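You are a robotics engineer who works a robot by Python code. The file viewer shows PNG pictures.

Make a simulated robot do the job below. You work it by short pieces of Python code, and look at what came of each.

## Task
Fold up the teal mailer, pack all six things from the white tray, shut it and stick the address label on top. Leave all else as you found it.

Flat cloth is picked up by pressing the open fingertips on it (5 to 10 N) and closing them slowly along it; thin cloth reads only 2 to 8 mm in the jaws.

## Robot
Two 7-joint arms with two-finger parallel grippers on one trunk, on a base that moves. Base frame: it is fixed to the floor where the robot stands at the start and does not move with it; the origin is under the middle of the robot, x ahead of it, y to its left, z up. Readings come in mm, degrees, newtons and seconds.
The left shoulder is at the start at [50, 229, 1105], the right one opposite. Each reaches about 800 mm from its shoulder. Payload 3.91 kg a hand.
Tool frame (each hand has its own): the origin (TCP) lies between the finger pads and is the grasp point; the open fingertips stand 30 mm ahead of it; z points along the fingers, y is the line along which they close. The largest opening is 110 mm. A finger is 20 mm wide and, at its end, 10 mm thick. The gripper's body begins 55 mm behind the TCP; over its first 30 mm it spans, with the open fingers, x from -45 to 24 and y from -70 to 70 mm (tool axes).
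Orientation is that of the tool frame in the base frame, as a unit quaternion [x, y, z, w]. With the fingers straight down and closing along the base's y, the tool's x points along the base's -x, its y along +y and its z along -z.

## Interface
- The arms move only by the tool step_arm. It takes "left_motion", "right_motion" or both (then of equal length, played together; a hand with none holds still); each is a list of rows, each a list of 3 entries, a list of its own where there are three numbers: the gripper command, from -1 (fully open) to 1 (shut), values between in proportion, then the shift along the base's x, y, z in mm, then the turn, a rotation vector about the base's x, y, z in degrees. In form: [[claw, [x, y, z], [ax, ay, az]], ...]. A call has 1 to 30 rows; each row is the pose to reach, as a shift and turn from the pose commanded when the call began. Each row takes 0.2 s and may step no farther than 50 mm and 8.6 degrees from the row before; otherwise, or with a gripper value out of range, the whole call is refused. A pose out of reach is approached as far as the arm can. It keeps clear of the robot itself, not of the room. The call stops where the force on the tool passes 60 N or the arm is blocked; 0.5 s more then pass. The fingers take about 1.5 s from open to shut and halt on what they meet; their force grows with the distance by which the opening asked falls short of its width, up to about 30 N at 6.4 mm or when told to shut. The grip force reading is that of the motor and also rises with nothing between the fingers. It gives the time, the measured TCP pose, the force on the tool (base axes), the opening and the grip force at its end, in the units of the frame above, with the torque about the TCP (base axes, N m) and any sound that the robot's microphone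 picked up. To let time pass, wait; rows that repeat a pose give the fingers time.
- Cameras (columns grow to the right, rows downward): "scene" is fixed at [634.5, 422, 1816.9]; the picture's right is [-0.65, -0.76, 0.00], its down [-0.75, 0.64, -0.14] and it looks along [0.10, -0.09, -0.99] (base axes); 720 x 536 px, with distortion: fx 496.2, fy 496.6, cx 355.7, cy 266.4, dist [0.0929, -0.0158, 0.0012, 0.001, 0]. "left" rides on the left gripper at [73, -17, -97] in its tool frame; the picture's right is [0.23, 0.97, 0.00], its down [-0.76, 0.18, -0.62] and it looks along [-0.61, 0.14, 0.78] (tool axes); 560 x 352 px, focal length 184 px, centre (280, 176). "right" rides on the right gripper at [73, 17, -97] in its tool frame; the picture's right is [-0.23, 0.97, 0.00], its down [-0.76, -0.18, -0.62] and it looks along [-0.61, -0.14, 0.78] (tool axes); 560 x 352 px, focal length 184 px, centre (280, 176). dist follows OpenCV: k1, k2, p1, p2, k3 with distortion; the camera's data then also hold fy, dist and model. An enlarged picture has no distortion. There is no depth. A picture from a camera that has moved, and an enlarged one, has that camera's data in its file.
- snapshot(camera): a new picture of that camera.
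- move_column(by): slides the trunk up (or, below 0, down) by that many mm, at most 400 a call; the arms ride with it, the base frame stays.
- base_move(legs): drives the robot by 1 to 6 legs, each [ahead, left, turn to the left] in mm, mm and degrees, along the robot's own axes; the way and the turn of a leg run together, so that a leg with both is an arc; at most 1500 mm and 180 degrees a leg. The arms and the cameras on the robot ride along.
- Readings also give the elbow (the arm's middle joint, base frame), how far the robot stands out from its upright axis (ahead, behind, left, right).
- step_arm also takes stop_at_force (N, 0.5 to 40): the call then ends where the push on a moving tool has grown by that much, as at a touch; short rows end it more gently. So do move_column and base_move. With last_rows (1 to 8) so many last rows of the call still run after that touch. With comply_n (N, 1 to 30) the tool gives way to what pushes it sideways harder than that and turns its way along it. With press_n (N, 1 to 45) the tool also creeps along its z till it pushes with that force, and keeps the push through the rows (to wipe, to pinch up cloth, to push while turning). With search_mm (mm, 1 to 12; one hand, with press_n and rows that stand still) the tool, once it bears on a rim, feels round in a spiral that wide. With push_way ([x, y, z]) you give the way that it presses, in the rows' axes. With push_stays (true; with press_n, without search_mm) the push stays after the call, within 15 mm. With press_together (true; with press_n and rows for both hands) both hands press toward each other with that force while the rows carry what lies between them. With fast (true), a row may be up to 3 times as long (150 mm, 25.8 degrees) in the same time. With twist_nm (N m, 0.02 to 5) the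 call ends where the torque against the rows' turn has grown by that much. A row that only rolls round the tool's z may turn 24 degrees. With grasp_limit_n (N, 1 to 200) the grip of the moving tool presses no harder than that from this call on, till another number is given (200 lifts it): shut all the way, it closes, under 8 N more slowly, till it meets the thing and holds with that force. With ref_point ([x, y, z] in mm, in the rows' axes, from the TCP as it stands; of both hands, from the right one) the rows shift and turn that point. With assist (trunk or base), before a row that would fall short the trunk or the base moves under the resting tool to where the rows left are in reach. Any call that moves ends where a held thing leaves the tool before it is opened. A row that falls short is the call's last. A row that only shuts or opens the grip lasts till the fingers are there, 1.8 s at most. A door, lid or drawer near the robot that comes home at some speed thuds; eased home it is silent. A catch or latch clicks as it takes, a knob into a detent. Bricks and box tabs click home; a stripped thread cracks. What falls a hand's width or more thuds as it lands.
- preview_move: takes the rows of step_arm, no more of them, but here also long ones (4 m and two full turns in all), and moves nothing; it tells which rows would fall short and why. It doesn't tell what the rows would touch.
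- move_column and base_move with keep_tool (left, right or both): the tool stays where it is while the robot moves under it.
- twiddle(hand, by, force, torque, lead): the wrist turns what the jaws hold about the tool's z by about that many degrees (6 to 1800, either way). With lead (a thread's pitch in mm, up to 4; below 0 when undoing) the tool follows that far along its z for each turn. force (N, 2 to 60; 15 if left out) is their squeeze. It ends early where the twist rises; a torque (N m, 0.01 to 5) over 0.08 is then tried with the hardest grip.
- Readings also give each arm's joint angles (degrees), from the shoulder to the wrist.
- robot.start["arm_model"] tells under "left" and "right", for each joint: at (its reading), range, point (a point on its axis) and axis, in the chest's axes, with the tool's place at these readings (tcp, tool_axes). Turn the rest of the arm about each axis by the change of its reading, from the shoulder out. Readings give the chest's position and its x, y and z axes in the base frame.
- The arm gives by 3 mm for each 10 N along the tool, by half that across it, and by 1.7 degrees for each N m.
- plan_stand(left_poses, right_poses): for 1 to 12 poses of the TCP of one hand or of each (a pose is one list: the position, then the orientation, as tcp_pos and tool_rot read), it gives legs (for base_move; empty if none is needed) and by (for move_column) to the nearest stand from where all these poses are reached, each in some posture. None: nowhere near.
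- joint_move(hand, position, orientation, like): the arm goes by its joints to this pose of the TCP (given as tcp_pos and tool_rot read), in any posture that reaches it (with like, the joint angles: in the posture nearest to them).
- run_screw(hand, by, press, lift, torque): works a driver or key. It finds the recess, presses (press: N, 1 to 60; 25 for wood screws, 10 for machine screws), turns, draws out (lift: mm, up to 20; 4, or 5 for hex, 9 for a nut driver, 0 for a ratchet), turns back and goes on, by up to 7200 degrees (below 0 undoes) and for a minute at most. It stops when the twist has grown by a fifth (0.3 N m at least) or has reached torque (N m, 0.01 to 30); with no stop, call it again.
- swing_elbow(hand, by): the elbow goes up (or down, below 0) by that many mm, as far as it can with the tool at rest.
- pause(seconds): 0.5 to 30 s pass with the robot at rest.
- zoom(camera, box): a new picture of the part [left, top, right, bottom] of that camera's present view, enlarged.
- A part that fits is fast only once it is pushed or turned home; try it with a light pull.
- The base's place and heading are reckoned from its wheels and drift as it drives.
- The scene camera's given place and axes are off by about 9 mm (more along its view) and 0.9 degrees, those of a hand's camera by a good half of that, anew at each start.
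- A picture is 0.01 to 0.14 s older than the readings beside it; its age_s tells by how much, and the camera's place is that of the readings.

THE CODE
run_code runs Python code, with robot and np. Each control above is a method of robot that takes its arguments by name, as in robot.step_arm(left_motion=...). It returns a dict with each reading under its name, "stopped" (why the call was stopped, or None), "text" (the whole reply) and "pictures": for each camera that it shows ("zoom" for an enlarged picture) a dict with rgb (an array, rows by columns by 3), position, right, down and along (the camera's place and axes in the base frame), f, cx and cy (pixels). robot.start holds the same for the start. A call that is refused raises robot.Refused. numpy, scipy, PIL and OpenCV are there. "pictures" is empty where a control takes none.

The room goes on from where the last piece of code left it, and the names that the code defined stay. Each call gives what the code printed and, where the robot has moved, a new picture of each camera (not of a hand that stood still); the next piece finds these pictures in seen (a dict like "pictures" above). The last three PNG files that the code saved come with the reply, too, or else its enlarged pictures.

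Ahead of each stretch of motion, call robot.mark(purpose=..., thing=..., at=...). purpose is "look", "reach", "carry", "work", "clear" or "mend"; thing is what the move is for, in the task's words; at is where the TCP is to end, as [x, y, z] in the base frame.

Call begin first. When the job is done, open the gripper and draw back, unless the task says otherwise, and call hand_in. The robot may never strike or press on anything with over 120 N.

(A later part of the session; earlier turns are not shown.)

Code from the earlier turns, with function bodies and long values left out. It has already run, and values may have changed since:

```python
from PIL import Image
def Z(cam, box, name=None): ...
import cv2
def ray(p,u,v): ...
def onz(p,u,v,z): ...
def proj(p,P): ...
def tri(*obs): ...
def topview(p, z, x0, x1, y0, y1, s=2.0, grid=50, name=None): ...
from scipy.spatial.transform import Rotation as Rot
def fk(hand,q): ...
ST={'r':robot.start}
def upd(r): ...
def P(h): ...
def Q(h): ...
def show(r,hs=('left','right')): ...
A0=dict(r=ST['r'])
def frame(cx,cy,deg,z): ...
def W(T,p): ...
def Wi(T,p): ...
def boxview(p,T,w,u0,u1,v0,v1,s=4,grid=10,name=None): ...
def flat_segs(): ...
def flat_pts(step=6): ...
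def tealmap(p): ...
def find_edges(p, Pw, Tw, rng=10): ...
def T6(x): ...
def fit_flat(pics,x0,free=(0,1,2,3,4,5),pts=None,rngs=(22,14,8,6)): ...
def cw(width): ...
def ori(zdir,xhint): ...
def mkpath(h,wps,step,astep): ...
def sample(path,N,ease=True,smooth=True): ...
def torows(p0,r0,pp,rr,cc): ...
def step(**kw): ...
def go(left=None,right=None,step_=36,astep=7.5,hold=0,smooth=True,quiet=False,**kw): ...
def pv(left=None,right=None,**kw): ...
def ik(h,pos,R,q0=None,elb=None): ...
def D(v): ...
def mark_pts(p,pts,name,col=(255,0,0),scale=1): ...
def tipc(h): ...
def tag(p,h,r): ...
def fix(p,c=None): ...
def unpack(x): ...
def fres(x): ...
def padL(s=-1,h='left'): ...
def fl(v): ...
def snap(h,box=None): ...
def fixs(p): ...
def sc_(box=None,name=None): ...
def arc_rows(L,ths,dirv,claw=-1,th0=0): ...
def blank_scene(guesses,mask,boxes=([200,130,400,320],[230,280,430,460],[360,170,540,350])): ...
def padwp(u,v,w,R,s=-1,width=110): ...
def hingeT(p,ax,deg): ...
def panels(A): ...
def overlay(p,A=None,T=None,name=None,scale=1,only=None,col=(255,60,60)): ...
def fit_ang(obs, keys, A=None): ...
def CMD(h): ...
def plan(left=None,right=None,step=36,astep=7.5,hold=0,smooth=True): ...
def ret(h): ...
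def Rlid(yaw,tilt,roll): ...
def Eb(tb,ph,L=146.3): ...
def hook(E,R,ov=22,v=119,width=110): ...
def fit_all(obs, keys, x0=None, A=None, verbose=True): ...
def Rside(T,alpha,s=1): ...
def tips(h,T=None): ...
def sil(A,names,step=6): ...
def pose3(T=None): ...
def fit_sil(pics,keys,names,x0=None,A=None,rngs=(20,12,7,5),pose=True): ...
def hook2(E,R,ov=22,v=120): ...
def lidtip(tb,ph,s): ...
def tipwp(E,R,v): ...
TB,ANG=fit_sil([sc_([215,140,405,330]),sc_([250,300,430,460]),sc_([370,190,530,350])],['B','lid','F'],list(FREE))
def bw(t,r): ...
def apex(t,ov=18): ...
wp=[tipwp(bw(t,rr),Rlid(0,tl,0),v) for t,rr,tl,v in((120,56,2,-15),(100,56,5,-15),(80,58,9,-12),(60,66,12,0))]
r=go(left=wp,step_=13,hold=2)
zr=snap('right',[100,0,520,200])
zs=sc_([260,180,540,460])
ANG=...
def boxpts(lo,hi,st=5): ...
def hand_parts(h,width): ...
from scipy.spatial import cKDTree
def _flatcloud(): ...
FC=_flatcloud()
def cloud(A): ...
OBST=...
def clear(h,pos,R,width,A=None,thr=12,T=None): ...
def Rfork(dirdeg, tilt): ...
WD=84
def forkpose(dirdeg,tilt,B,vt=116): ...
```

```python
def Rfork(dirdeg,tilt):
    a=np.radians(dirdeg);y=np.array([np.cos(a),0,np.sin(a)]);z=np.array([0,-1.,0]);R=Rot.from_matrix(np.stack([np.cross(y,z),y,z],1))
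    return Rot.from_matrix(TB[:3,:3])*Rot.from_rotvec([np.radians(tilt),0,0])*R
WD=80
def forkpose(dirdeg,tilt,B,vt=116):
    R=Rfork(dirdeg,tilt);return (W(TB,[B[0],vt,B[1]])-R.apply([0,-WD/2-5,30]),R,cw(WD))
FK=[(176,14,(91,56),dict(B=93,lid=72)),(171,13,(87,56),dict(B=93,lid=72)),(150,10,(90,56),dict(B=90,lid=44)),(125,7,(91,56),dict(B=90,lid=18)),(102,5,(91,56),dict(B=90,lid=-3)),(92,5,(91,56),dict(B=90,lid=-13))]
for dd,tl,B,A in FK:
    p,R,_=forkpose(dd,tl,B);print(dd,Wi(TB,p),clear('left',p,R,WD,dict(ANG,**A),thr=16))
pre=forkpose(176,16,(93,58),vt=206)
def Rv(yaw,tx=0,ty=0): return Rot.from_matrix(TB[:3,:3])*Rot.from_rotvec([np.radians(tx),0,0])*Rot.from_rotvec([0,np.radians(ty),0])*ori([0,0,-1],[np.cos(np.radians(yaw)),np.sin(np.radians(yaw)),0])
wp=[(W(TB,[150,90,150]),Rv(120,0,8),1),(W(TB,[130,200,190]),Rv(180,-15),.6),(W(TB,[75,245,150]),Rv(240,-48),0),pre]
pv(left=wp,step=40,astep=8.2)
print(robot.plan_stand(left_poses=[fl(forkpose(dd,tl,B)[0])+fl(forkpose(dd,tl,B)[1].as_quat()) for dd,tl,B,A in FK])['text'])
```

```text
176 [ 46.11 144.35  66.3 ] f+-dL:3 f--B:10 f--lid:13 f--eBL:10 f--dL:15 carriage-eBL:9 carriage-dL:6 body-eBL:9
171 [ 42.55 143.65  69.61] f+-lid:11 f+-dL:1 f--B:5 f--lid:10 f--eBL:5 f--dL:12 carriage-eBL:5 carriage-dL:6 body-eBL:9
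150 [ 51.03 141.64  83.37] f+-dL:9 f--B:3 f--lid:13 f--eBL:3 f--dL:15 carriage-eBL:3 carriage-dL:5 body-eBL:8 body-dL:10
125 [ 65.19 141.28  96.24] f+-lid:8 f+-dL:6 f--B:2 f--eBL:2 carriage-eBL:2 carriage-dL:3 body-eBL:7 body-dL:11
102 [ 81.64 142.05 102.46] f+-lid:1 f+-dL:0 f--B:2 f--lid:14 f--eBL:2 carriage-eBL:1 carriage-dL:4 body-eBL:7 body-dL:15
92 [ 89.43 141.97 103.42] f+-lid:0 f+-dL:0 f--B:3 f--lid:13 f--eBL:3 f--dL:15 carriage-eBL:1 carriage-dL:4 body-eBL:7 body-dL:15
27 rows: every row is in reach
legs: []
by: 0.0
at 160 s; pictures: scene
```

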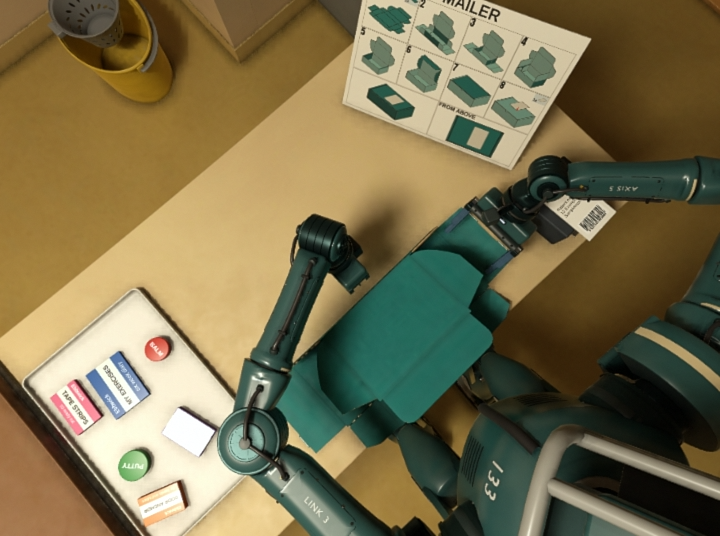

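```python
def chk(m,h,A=None,thr=10,every=1):
    p0,r0=CMD(h)
    for i,row in enumerate(m[h+'_motion']):
        if i%every: continue
        s=clear(h,p0+row[1],Rot.from_rotvec(np.radians(row[2]))*r0,(1-row[0])*55,A,thr)
        if s: print('  row',i,s)
pre=forkpose(178,15,(93,58),vt=204)
wp=[(W(TB,[150,90,150]),Rv(120,0,8),1),(W(TB,[130,200,190]),Rv(180,-15),.6),(W(TB,[75,245,150]),Rv(240,-48),0),pre]
m=plan(left=wp,step=40,astep=8.2);chk(m,'left');print(len(m['left_motion']))
```

```text
row 25 body-things:0
  row 26 body-things:0 wrist-things:8
27
at 160 s; pictures: none, as the robot has not moved
```

```python
sT=sc_([30,320,230,536]);Image.fromarray(sT['rgb']).resize((1440,1080),Image.BICUBIC).save('a.png')
lT=fix(tag(A0['lT'],'left',A0['r']));Image.fromarray(lT['rgb']).resize((1120,704),Image.BICUBIC).save('b.png')
rT=fix(tag(A0['rT'],'right',A0['r']));Image.fromarray(rT['rgb']).resize((1120,704),Image.BICUBIC).save('c.png')
sT0=fixs(A0['sT'])
```

```text
at 160 s; pictures: a.png, b.png, c.png
```

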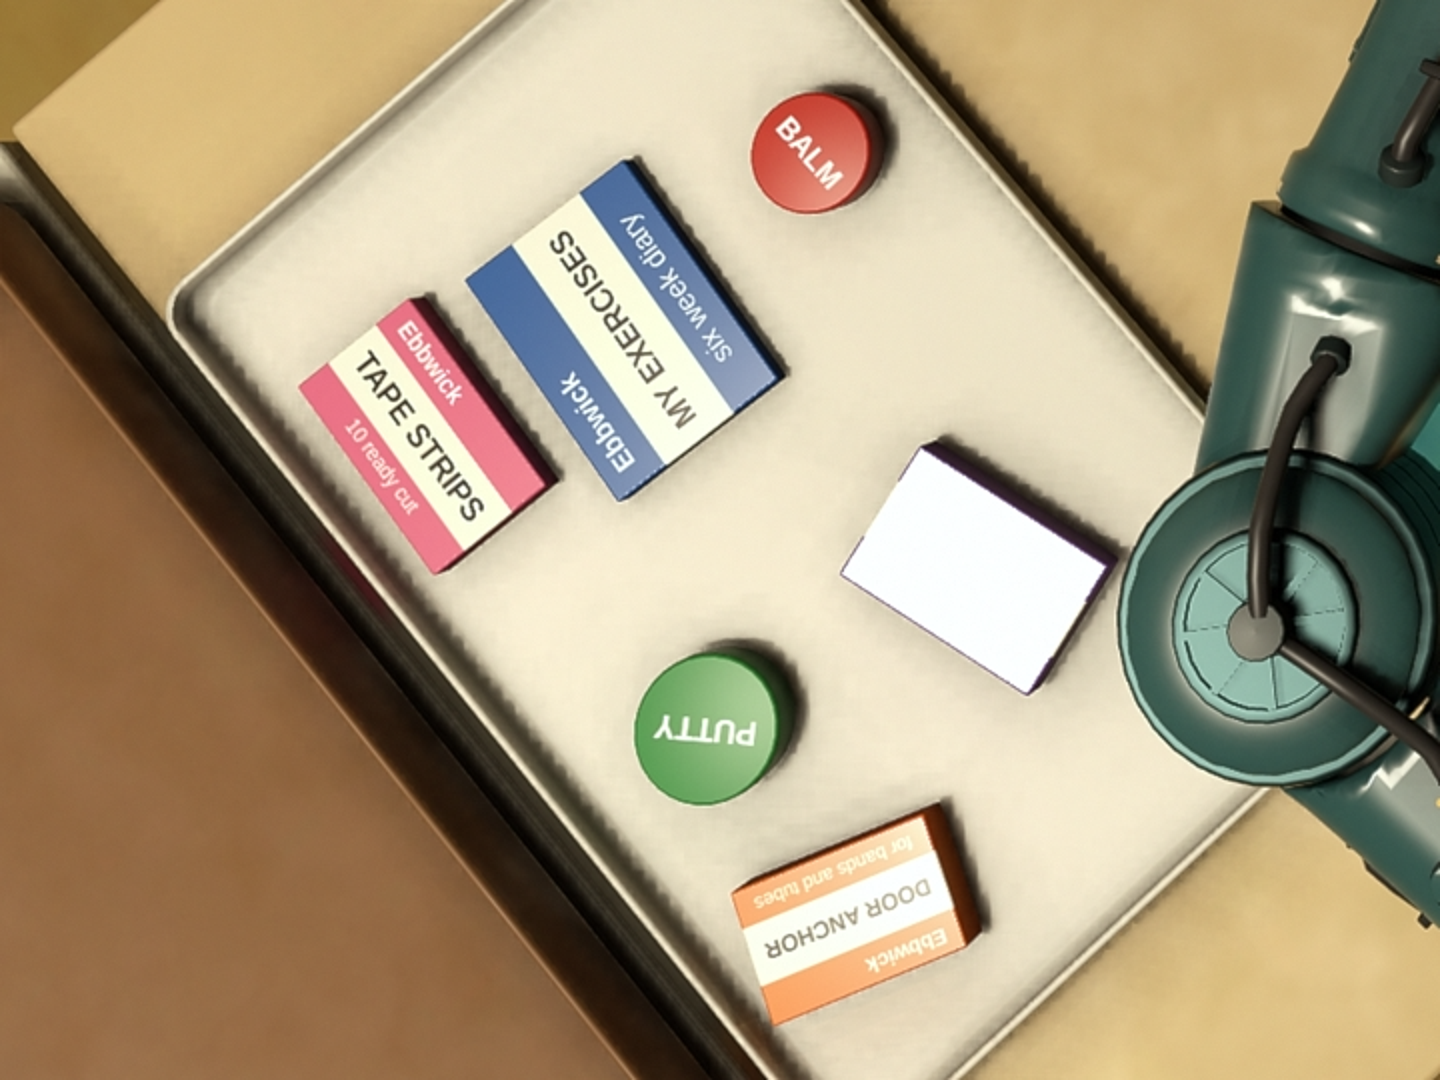

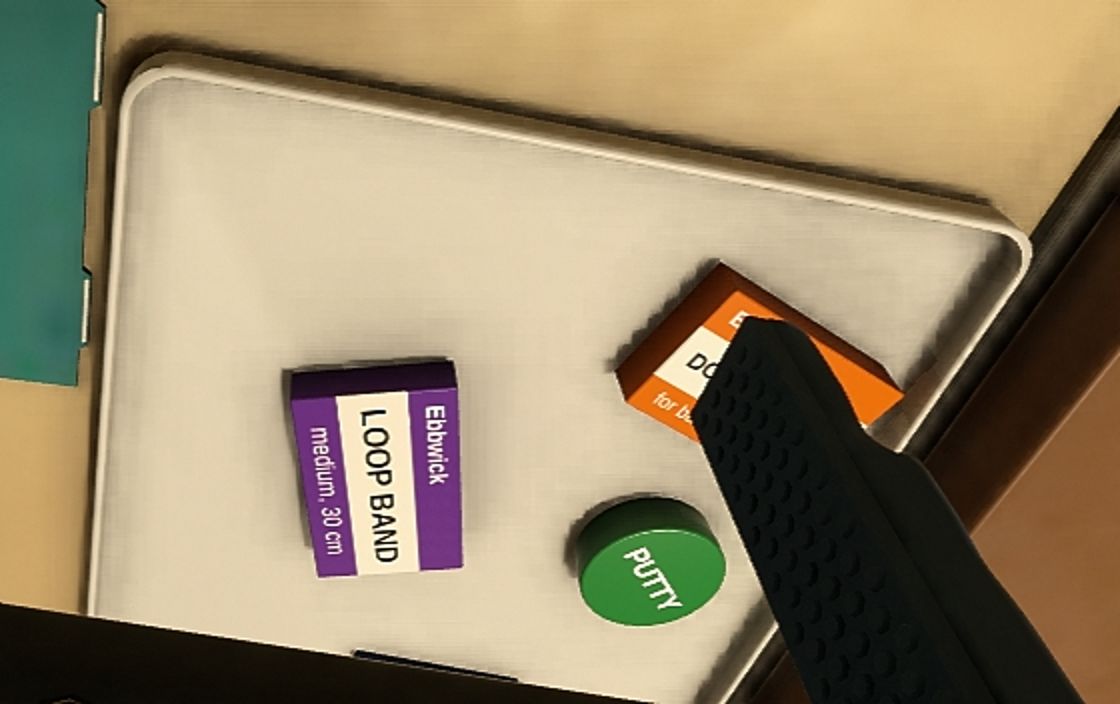

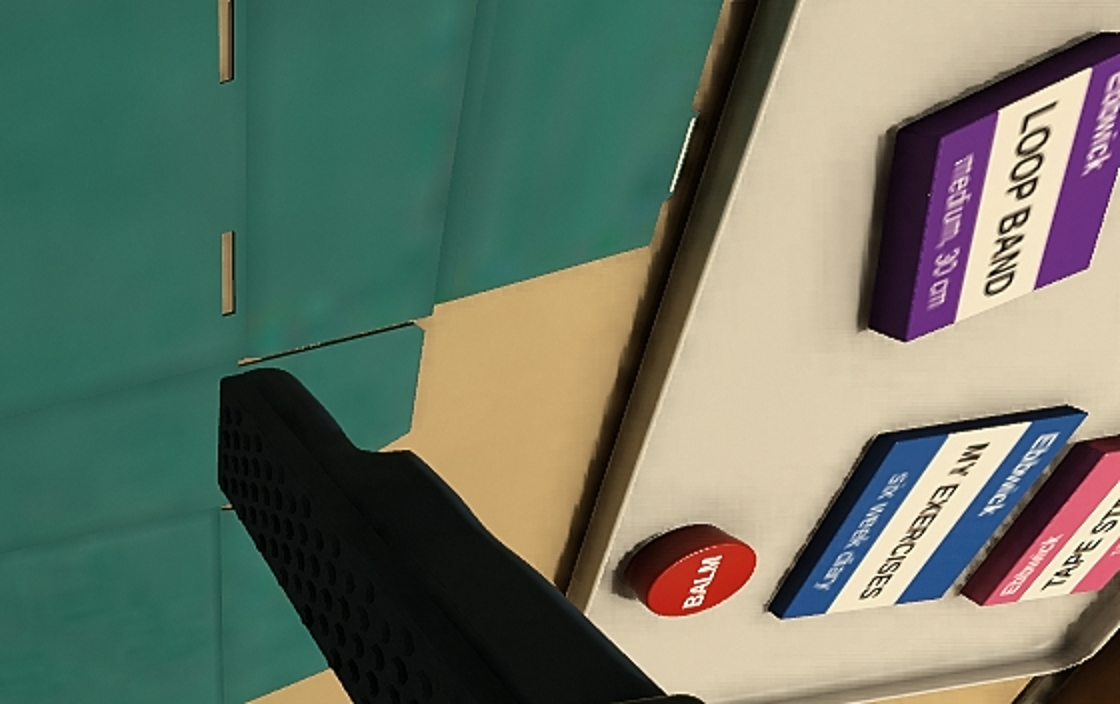

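```python
def h2(a,b): return ((a+.5)/2-.5,(b+.5)/2-.5)
def T3(*o):
    X,e=tri(*[(p,*h2(a,b)) for p,a,b in o]);return X,np.round(e,1)
print('loop',T3((sT,1106,567),(lT,292,402),(rT,940,139)),T3((sT,1031,694),(lT,457,387)),T3((sT,840,574),(lT,463,568),(rT,1089,268)),T3((sT,921,447),(lT,318,577),(rT,906,342)))
print('loop bottom',T3((sT,1119,561),(lT,292,371),(rT,898,128)),T3((sT,936,441),(rT,868,327)))
print('anchor',T3((sT,923,813),(lT,625,402)),T3((sT,966,944),(lT,736,291)),T3((sT,774,1025),(lT,904,397)),'bottom',T3((sT,941,802),(lT,616,369)),T3((sT,982,932),(lT,721,261)))
print('putty',T3((sT,706,728),(lT,652,578)))
print('balm',T3((sT,811,153),(rT,702,580)))
print('diary',T3((sT,779,375),(rT,891,443)),T3((sT,622,502),(rT,1087,413)),T3((sT,623,161),(rT,781,618)),T3((sT,466,280),(rT,943,598)),'bottom',T3((sT,787,372),(rT,877,432)))
print('tape',T3((sT,547,488),(rT,1101,451)),T3((sT,411,299),(rT,984,605)),'bottom',T3((sT,558,481),(rT,1079,440)))
print('tray rim',T3((sT,172,305),(rT,1075,665)))
```

```text
loop (array([670.09, 745.75, 839.73]), array([0.5, 0.4, 0.4])) (array([651.89, 796.05, 839.21]), array([0.9, 0.9])) (array([731.79, 823.57, 840.35]), array([0.8, 0.7, 0.4])) (array([748.96, 772.04, 840.5 ]), array([0.5, 0.5, 0.2]))
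loop bottom (array([668.99, 745.23, 824.66]), array([0.2, 0.1, 0.3])) (array([748.63, 771.15, 825.33]), array([0., 0.]))
anchor (array([644.2 , 851.19, 840.6 ]), array([0.5, 0.5])) (array([597.7 , 867.33, 839.72]), array([0.4, 0.4])) (array([620.57, 936.9 , 841.97]), array([0.7, 0.7])) bottom (array([643.21, 851.24, 823.36]), array([0.7, 0.7])) (array([596.74, 867.19, 823.48]), array([0.2, 0.2]))
putty (array([719.81, 894.41, 840.49]), array([0.6, 0.6]))
balm (array([861.59, 736.73, 842.95]), array([0.3, 0.3]))
diary (array([805.47, 799.2 , 833.12]), array([0.1, 0.1])) (array([806.27, 871.46, 835.16]), array([0.2, 0.2])) (array([908.  , 796.29, 834.04]), array([0.2, 0.2])) (array([909.89, 868.07, 835.9 ]), array([0.5, 0.5])) bottom (array([805.24, 799.81, 824.78]), array([0.9, 0.9]))
tape (array([828.76, 889.63, 835.56]), array([0.4, 0.4])) (array([916.82, 887.  , 838.61]), array([0.6, 0.6])) bottom (array([829.29, 889.91, 826.04]), array([0.5, 0.5]))
tray rim (array([972.85, 955.77, 841.4 ]), array([0.3, 0.3]))
at 160 s; pictures: none, as the robot has not moved
```

```python
OBST['tray']=([570,668,820],[990,960,845]);OBST.pop('things')
chk(m,'left')
robot.mark(purpose='mend',thing='teal mailer: bend the lid back upright',at=fl(pre[0]))
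r=step(**m);show(r)
zl=snap('left');overlay(zl,name='a.png',scale=2);
```

```text
t 166.0 stopped None
  left [640.3 593.7 888.8] z [0.053, -0.967, -0.25] x [0.05, -0.248, 0.968] F [-0.7, 1.1, 1.1] w 82.6 gf 0.0 q [51.5, 79.1, -77.9, 102.4, 163.6, -58.5, 73.5]
  right [617.8 124.9 852.3] z [-0.03, 0.605, -0.795] x [-0.045, 0.794, 0.606] F [-0.4, -1.8, 41.9] w 103.4 gf 0.0 q [72.9, 75.9, -91.3, 118.2, -68.2, 55.2, -64.0]
at 166 s; pictures: scene, left, a.png
```

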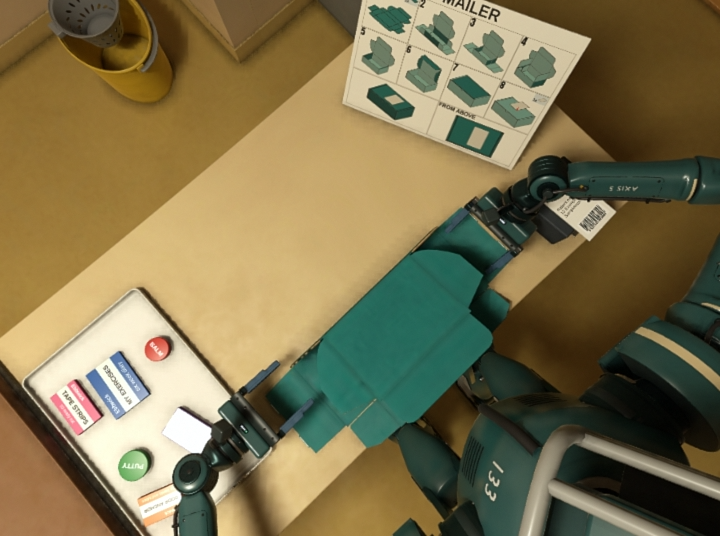

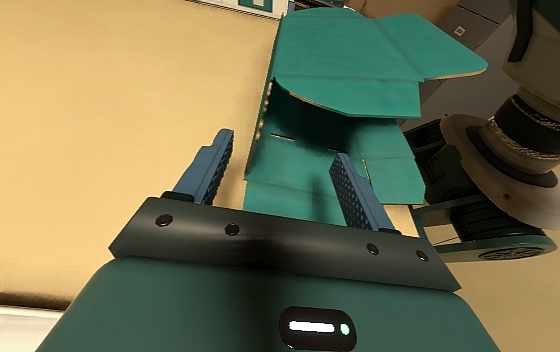

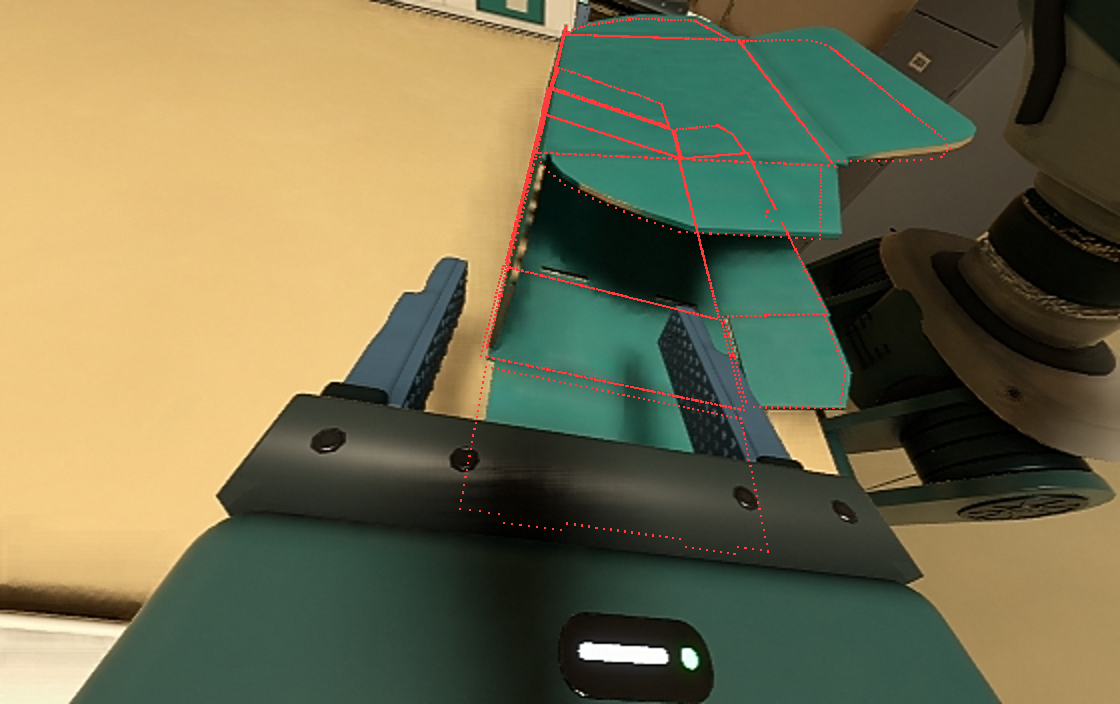

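```python
ANG=fit_ang([(zl,'dL',1,*h2(840,238)),(zl,'dL',2,*h2(700,237)),(zl,'lid',2,*h2(838,165)),(zl,'B',2,*h2(547,158)),(zl,'eFL',3,*h2(845,409)),(zl,'tuck',8,*h2(935,157)),(zl,'tuck',4,*h2(822,28))],['B','lid','F','tuck','dL'])
FK=[(177,14,(89,58),dict()),(171,13,(86,58),dict(lid=ANG['lid']-3)),(150,10,(89,58),dict(B=90,lid=48)),(125,7,(90,58),dict(B=90,lid=22)),(102,5,(90,58),dict(B=90,lid=-2)),(90,5,(90,58),dict(B=90,lid=-14))]
for dd,tl,B,A in FK:
    p,R,_=forkpose(dd,tl,B,vt=114);print(dd,clear('left',p,R,WD,dict(ANG,**A),thr=9))
WF=[forkpose(dd,tl,B,vt=114) for dd,tl,B,A in FK]
pv(left=WF,step=20,astep=6)
```

```text
{'B': 97.6, 'lid': 68.2, 'F': 24.0, 'tuck': -10.1, 'dL': -2.4} res [-2.9 -0.1 -3.8 -3.2  2.3  2.4 -0.9  2.5 -1.8 -1.5  0.4 -1.6  8.8  4.7]
177 f+-dL:2 carriage-dL:4 body-eBL:7
171 f+-dL:0 f--B:8 f--eBL:8 carriage-eBL:8 carriage-dL:3 body-eBL:7
150 f+-dL:5 f--B:2 f--eBL:2 carriage-eBL:3 carriage-dL:1 body-eBL:7 body-dL:9
125 f+-lid:4 f+-dL:3 f--B:1 f--eBL:1 carriage-eBL:1 carriage-dL:1 body-eBL:5
102 f+-lid:1 f+-dL:1 f--B:1 f--eBL:1 carriage-eBL:0 carriage-dL:2 body-eBL:5
90 f+-lid:1 f+-dL:0 f--B:2 f--eBL:2 carriage-eBL:2 carriage-dL:2 body-eBL:5
22 rows: every row is in reach
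at 166 s; pictures: scene
```

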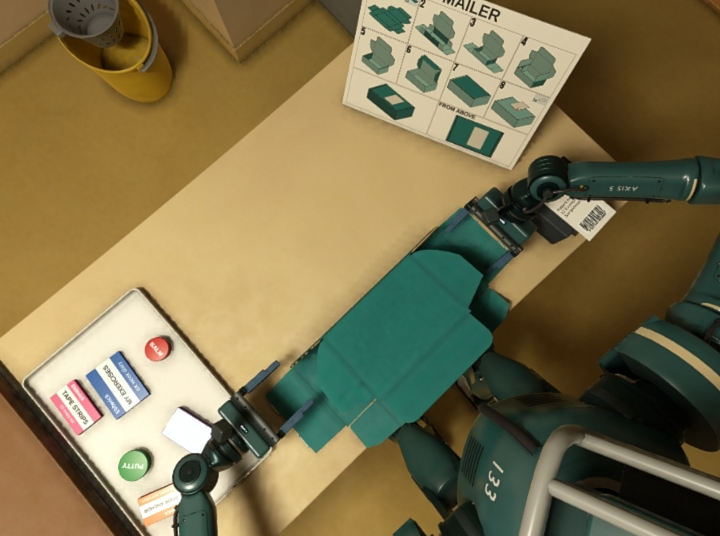

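```python
WF=[forkpose(180,14,(90,58),vt=150),forkpose(179,13,(89,58),vt=118)]+[forkpose(dd,tl,B,vt=117) for dd,tl,B,A in FK[1:]]
robot.mark(purpose='mend',thing='teal mailer: bend the lid back upright',at=fl(WF[-1][0]))
r=go(left=WF,step_=18,astep=5.5,hold=3);print(r['left_mean force'],r['left_wrist_torque'])
zl=snap('left');overlay(zl,dict(ANG,B=90,lid=-14),name='a.png',scale=2)
zs=sc_([230,150,530,460]);overlay(zs,dict(ANG,B=90,lid=-14),name='b.png');
```

```text
t 171.3 stopped None
  left [689.5 510.1 928.2] z [0.049, -0.995, -0.086] x [0.999, 0.049, 0.004] F [2.3, -1.6, 0.2] w 80.4 gf 0.3 q [41.6, 62.9, -57.9, 100.8, 157.7, -53.4, 173.3]
[2.77, -1.56, -0.55] [-0.06, -0.25, 0.05]
at 171 s; pictures: scene, left, a.png, b.png
```

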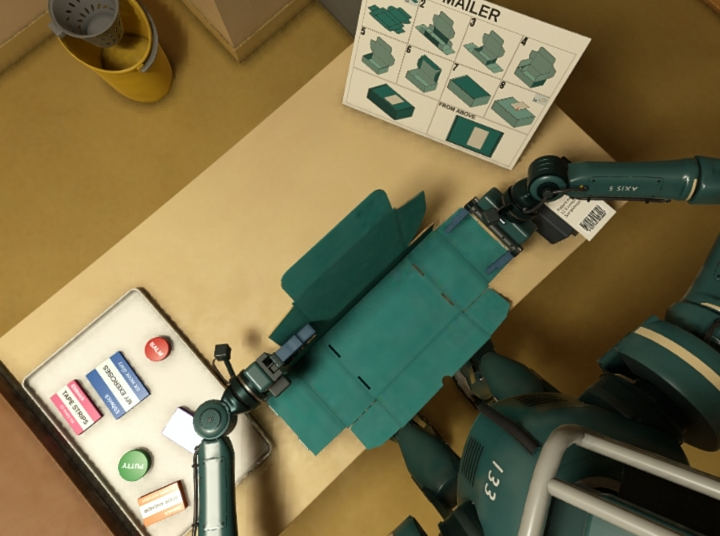

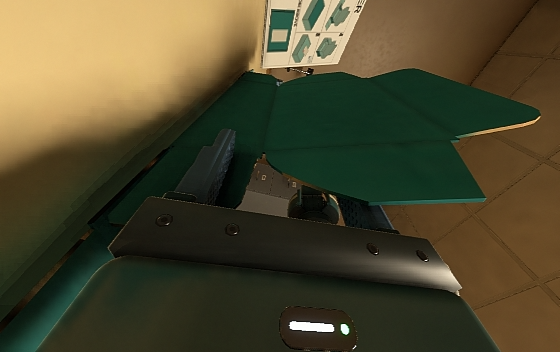

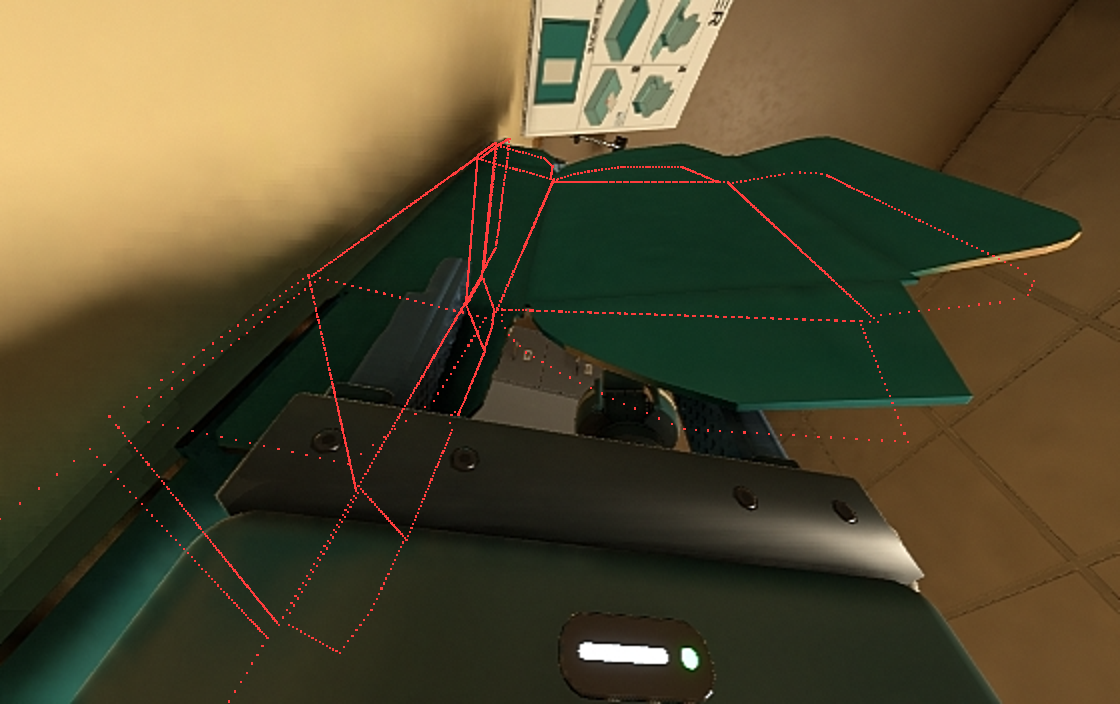

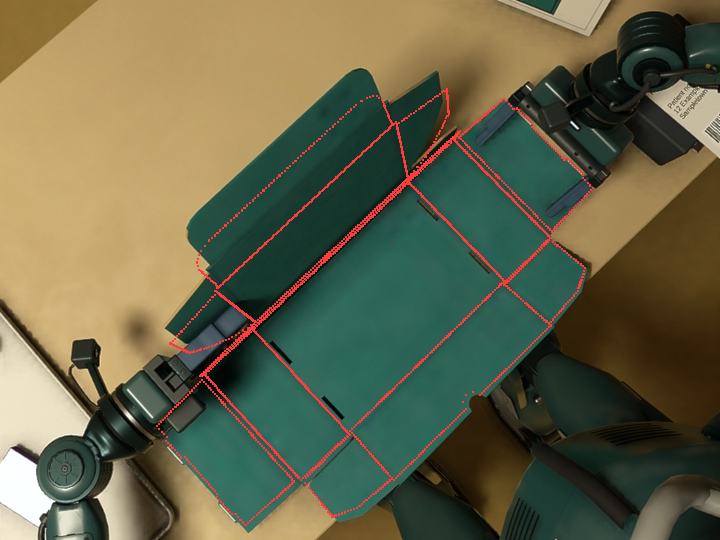

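```python
wp=[forkpose(104,6,(92,55),vt=117),forkpose(120,8,(95,55),vt=120),forkpose(128,12,(99,57),vt=160),forkpose(140,18,(102,58),vt=206)]
robot.mark(purpose='clear',thing='teal mailer: lid',at=fl(wp[-1][0]))
r=go(left=wp,step_=22,astep=6)
zl=snap('left');zs=sc_([230,150,530,460])
Image.fromarray(zl['rgb']).resize((1120,704),Image.BICUBIC).save('a.png')
TB,ANG=fit_sil([sc_([250,300,430,460]),sc_([370,190,530,350])],['F'],['iL','iR','eFL','eFR','F'])
overlay(zs,dict(ANG,B=84,lid=5),name='b.png');
```

```text
t 173.9 stopped None
  left [658.8 588.7 917.8] z [0.052, -0.95, -0.308] x [0.658, -0.199, 0.726] F [0.3, 0.3, -0.2] w 80.3 gf 0.1 q [33.7, 75.6, -48.7, 103.5, 150.1, -60.6, 128.0]
sil [601.99 360.55   3.65] {'F': 17.5} n 74 med 0.27
at 174 s; pictures: scene, left, a.png, b.png
```

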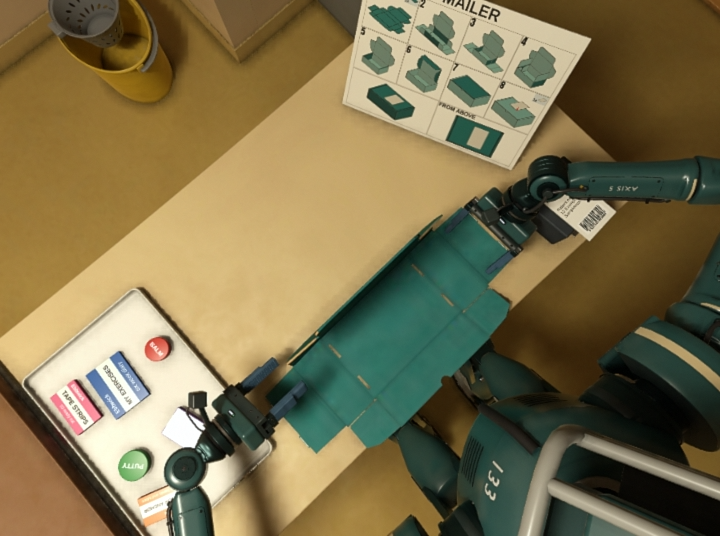

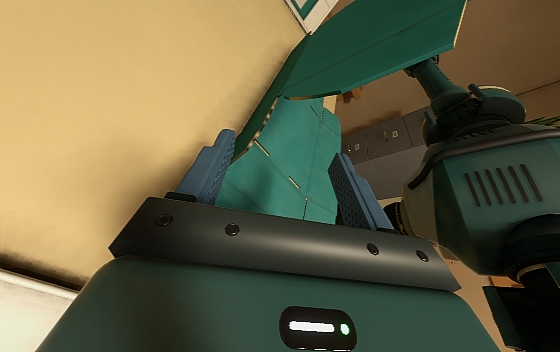

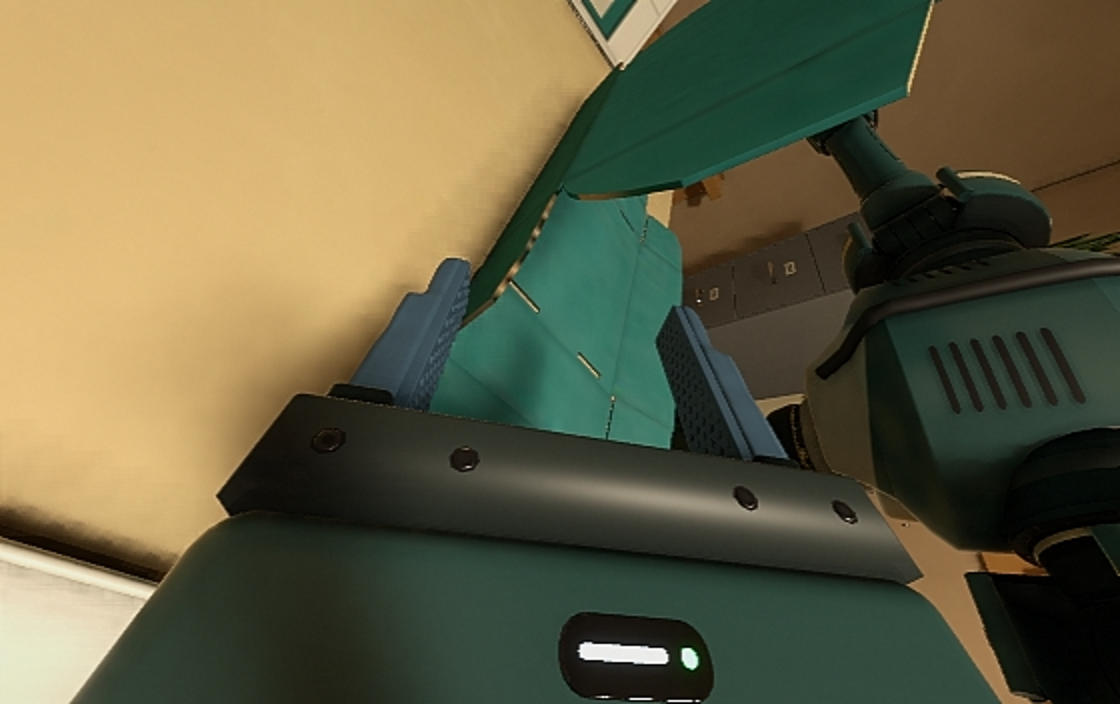

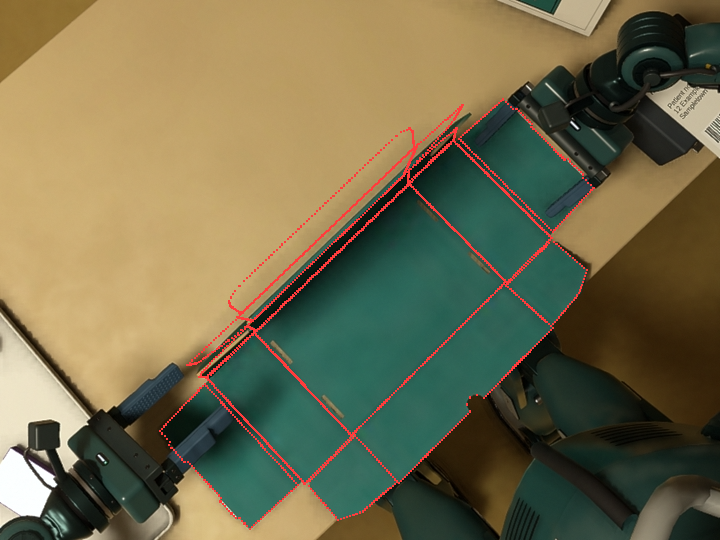

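```python
ANG=fit_ang([(zl,'dL',1,*h2(907,93)),(zl,'dL',2,*h2(682,183)),(zl,'B',2,*h2(560,190)),(zl,'B',1,*h2(620,66)),(zs,'dR',1,470,116)],['B','lid','dL'],dict(ANG,B=84,lid=14,dL=0,F=22))
overlay(zl,name='a.png',scale=2)
def Rst(tilt,yaw,s=1,flip=False):
    # stick pointing down, leaning 'tilt' toward -s*v (turned by yaw toward +u); camera on top
    t=np.radians(tilt);y=np.radians(yaw);hz=np.array([np.sin(y),-s*np.cos(y),0])
    return ori(D(hz*np.sin(t)+[0,0,-np.cos(t)]),D(hz*np.cos(t)+[0,0,np.sin(t)])*(-1 if flip else 1))
def earpt(e,s,ang,r,w,off,wall=90):
    # point off the ear's outer face; e=+1 back, -1 front; s=+1 left
    a=np.radians(ang);d=np.array([-e*np.sin(a),s*np.cos(a)]);n=np.array([e*np.cos(a),s*np.sin(a)])
    p=np.array([e*(79.1+w/np.tan(np.radians(wall))),s*120.4])+r*d+off*n;return np.array([p[0],p[1],w])
def stickwp(p,R): return (W(TB,p)-R.apply([0,0,24]),R,1)
EB=[(-10,-5,16),(0,-5,12),(30,0,12),(60,8,11),(90,20,10),(115,30,11),(133,38,12)]
for ang,yw,off in EB:
    p,R,_=stickwp(earpt(1,1,ang,57,19,off,85),Rst(42,yw));print(ang,clear('left',p,R,0,dict(ANG,eBL=max(ang,0)),thr=14))
```

```text
{'B': 80.7, 'lid': 16.0, 'dL': -0.3} res [-2.3 -0.5 -0.6  0.8 -0.2  0.   1.4  2.   1.7 -1.1]
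-10 f+-eBL:6 f+-table:10 f--table:10
0 f+-eBL:0 f+-oL:8 f+-table:10 f--eBL:7 f--table:10 cam-dL:9
30 f+-eBL:0 f+-oL:8 f+-table:10 f--eBL:6 f--oL:8 f--table:10 cam-dL:1
60 f+-eBL:0 f+-oL:8 f+-table:10 f--eBL:3 f--oL:8 f--table:10 cam-dL:5
90 f+-base:10 f+-eBL:1 f+-oL:8 f+-table:10 f--base:13 f--eBL:1 f--oL:8 f--table:10
115 f+-base:8 f+-eBL:1 f+-table:10 f--base:8 f--eBL:1 f--oL:12 f--table:10
133 f+-base:8 f+-eBL:3 f+-table:10 f--base:8 f--eBL:2 f--table:10
at 174 s; pictures: a.png
```

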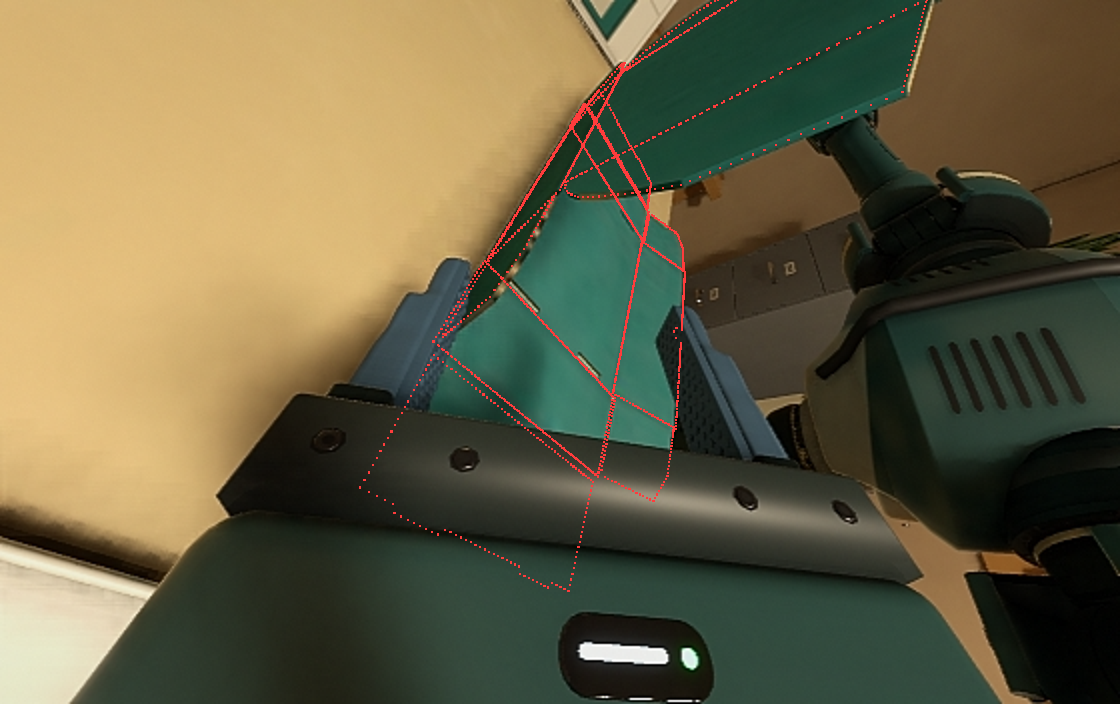

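```python
EB=[(-8,-3,17,53),(0,0,12.5,53),(30,8,12,53),(60,17,12,50),(90,26,11,46),(112,33,11,43),(130,38,12,42)]
WE=[stickwp(earpt(1,1,ang,58,20,off,82),Rst(tl,yw)) for ang,yw,off,tl in EB]
for (ang,*_),w in zip(EB,WE): print(ang,clear('left',w[0],w[1],0,dict(ANG,eBL=max(ang,0)),thr=8))
wp=[stickwp([102,222,48],Rst(60,-3)),stickwp([103,200,26],Rst(55,-3)),WE[0]]
m=plan(left=wp,step=20,astep=7);chk(m,'left',thr=6);print(robot.preview_move(**m)['text'])
robot.mark(purpose='reach',thing='teal mailer: left back ear',at=fl(WE[0][0]))
r=step(**m);show(r,['left'])
robot.mark(purpose='work',thing='teal mailer: fold the left back ear in',at=fl(WE[-1][0]))
r=go(left=WE[1:],step_=11,astep=5,hold=3);print(r['left_mean force'])
zl=snap('left',[130,0,430,230]);overlay(zl,dict(ANG,eBL=130),name='a.png',scale=2)
zs=sc_([250,260,430,440]);overlay(zs,dict(ANG,eBL=130),name='b.png');
```

```text
-8 f+-eBL:7
0 f+-eBL:1
30 f+-eBL:1
60 f+-eBL:1 f--eBL:5
90 f+-eBL:1 f--eBL:2
112 f+-eBL:1 f--eBL:2
130 f+-eBL:2 f--eBL:2
every row is in reach
t 176.4 stopped None
  left [697.5 559.7 855.9] z [0.01, -0.799, -0.601] x [0.001, -0.601, 0.799] F [-0.2, -0.5, 1.1] w 0.2 gf 22.4 q [42.1, 62.2, -52.7, 98.4, 118.9, -63.7, 106.3]
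t 178.5 stopped stopped in row 1 (left hand): the arm was blocked (forearm on something outside); the commanded pose is now the measured one
  left [695.6 560.3 854.6] z [0.011, -0.798, -0.602] x [0.007, -0.602, 0.798] F [-0.1, -0.8, -0.3] w 0.2 gf 22.6 q [18.9, 34.1, -5.2, 98.6, 89.3, -95.8, 114.5]
Traceback (most recent call last):
  File "code85", line 10, in <module>
    r=go(left=WE[1:],step_=11,astep=5,hold=3);print(r['left_mean force'])
                                                    ~^^^^^^^^^^^^^^^^^^^
KeyError: 'left_mean force'
at 178 s; pictures: scene, left
```

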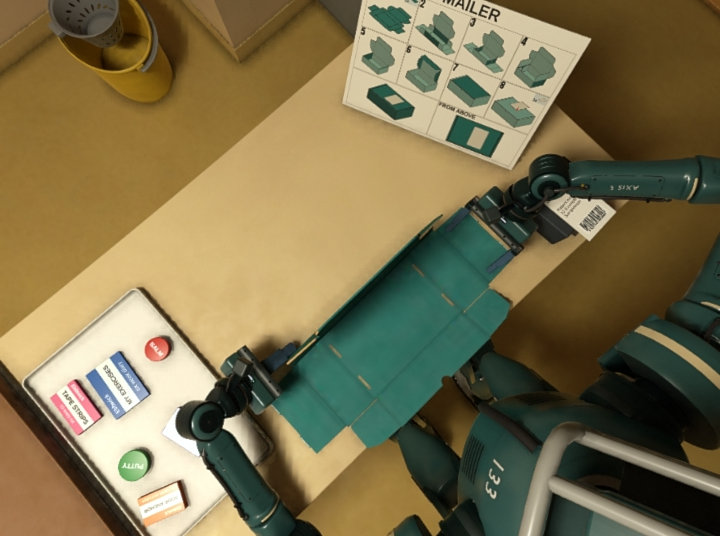

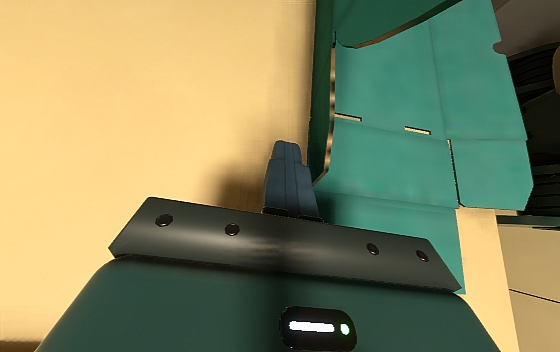

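```python
print(ST['r']['text'])
z=sc_([30,320,230,536]);d=np.abs(z['rgb'].astype(int)-sT0['rgb']).astype(np.uint8)
Image.fromarray(np.hstack([z['rgb'],d])).save('b.png')
sc_([170,380,380,536],'a.png');
```

```text
time: 178.5
left_tcp_pos: [695.6, 560.3, 854.6]
left_tool_rot: [0.637, -0.629, 0.318, 0.313]
left_force: [-0.1, -0.8, -0.3]
left_wrist_torque: [0.02, -0.01, -0.03]
left_grip_width: 0.2
left_gripper_force: 22.6
left_joint angles: [18.9, 34.1, -5.2, 98.6, 89.3, -95.8, 114.5]
left_elbow: [413.3, 748.2, 865.5]
right_tcp_pos: [617.3, 124.6, 853.3]
right_tool_rot: [0.65, 0.688, 0.221, -0.234]
right_force: [-1.8, -0.8, 4.3]
right_wrist_torque: [0.02, 0.05, 0.1]
right_grip_width: 102.7
right_gripper_force: 0.1
right_joint angles: [72.9, 76.1, -90.7, 118.3, -67.8, 55.7, -64.1]
right_elbow: [403.0, -176.1, 1078.0]
left joints allow a turn about the tool's z of: [280.0, -60.0]
the left forearm leant on something, up to 17 N
trunk travel left (down, up): [-324.0, 179.0]
robot x, y, heading: [259.9, 346.3, -0.2]
stands out: [489.0, 295.0, 466.0, 588.0]
chest position: [260.7, 347.4, 1102.4]
chest axes: [[1.0, -0.0011, 0.0017], [0.0011, 1.0, 0.0006], [-0.0017, -0.0006, 1.0]]
stops so far: 1
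stopped in row 1 (left hand): the arm was blocked (forearm on something outside); the commanded pose is now the measured one
at 178 s; pictures: b.png, a.png
```

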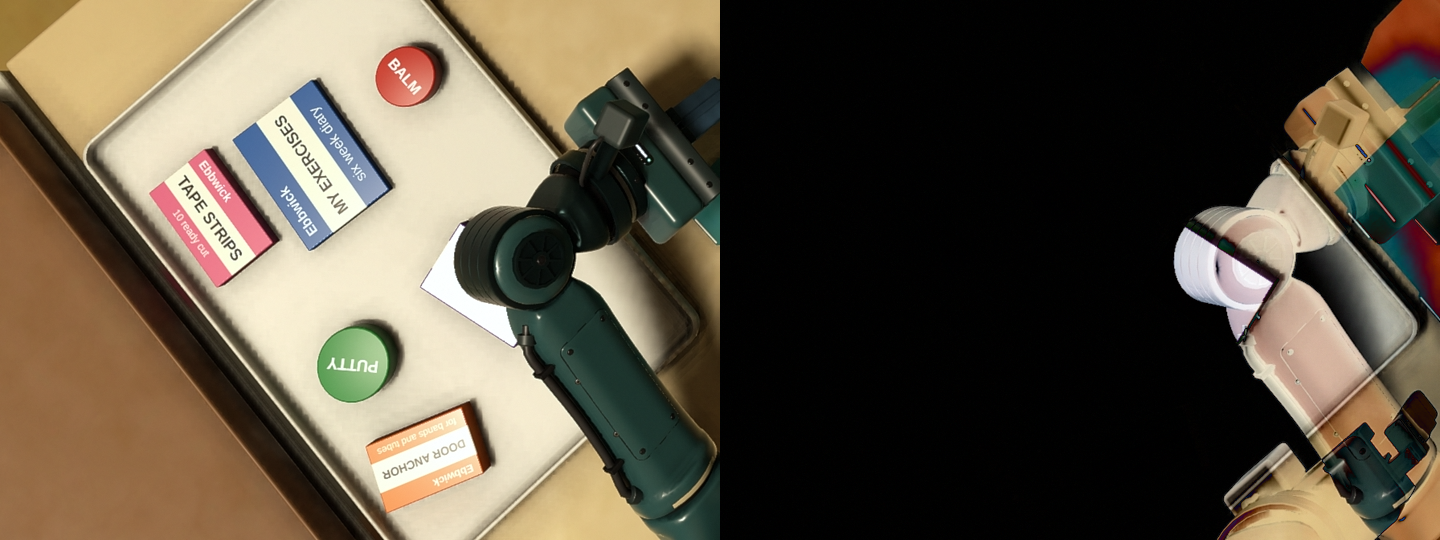

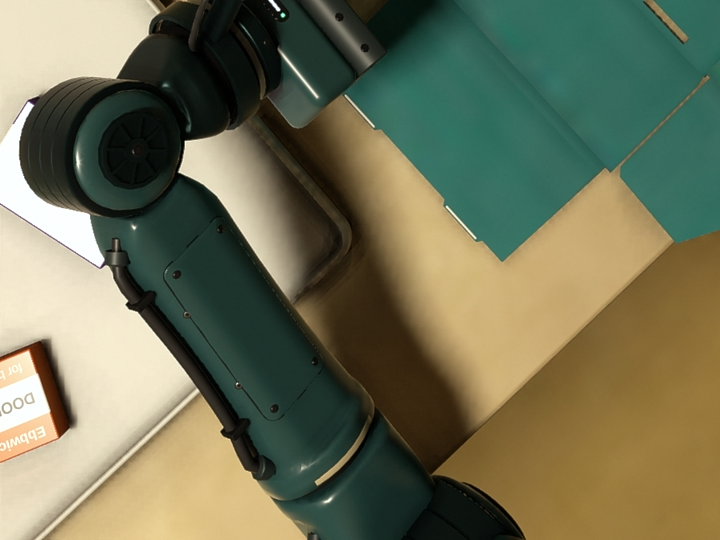

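```python
robot.mark(purpose='mend',thing='teal mailer: raise the elbow off the table',at=fl(P('left')))
r=upd(robot.move_column(by=130,keep_tool='both'));show(r);print(r['left_elbow'],r['right_elbow'],r['chest position'],r['trunk travel left (down, up)'])
print(tips('right'))
TB,_=fit_sil([sc_([250,300,430,460]),sc_([370,190,530,350])],['F'],['iL','iR','eFL','eFR','F'])
```

```text
t 181.1 stopped None
  left [697.4 559.8 854.3] z [0.009, -0.799, -0.602] x [0.003, -0.602, 0.799] F [-0.3, 0.2, 0.4] w 0.2 gf 21.9 q [13.6, 29.0, -9.2, 82.2, 83.0, -87.4, 94.6]
  right [618.2 124.5 852.2] z [-0.036, 0.605, -0.795] x [-0.046, 0.794, 0.606] F [0.2, -0.4, 7.0] w 102.8 gf 0.0 q [59.5, 66.7, -97.3, 104.6, -69.8, 41.6, -76.8]
[395.7, 722.9, 972.8] [432.7, -159.7, 1163.7] [262.0, 348.9, 1233.4] [-454.0, 49.0]
[array([ -55.25, -226.09,    0.04]), array([  57.55, -226.66,   -0.09])]
sil [601.95 360.65   3.73] {'F': 19.4} n 73 med 0.23
at 181 s; pictures: scene, 310_zoom.png, 311_zoom.png
```

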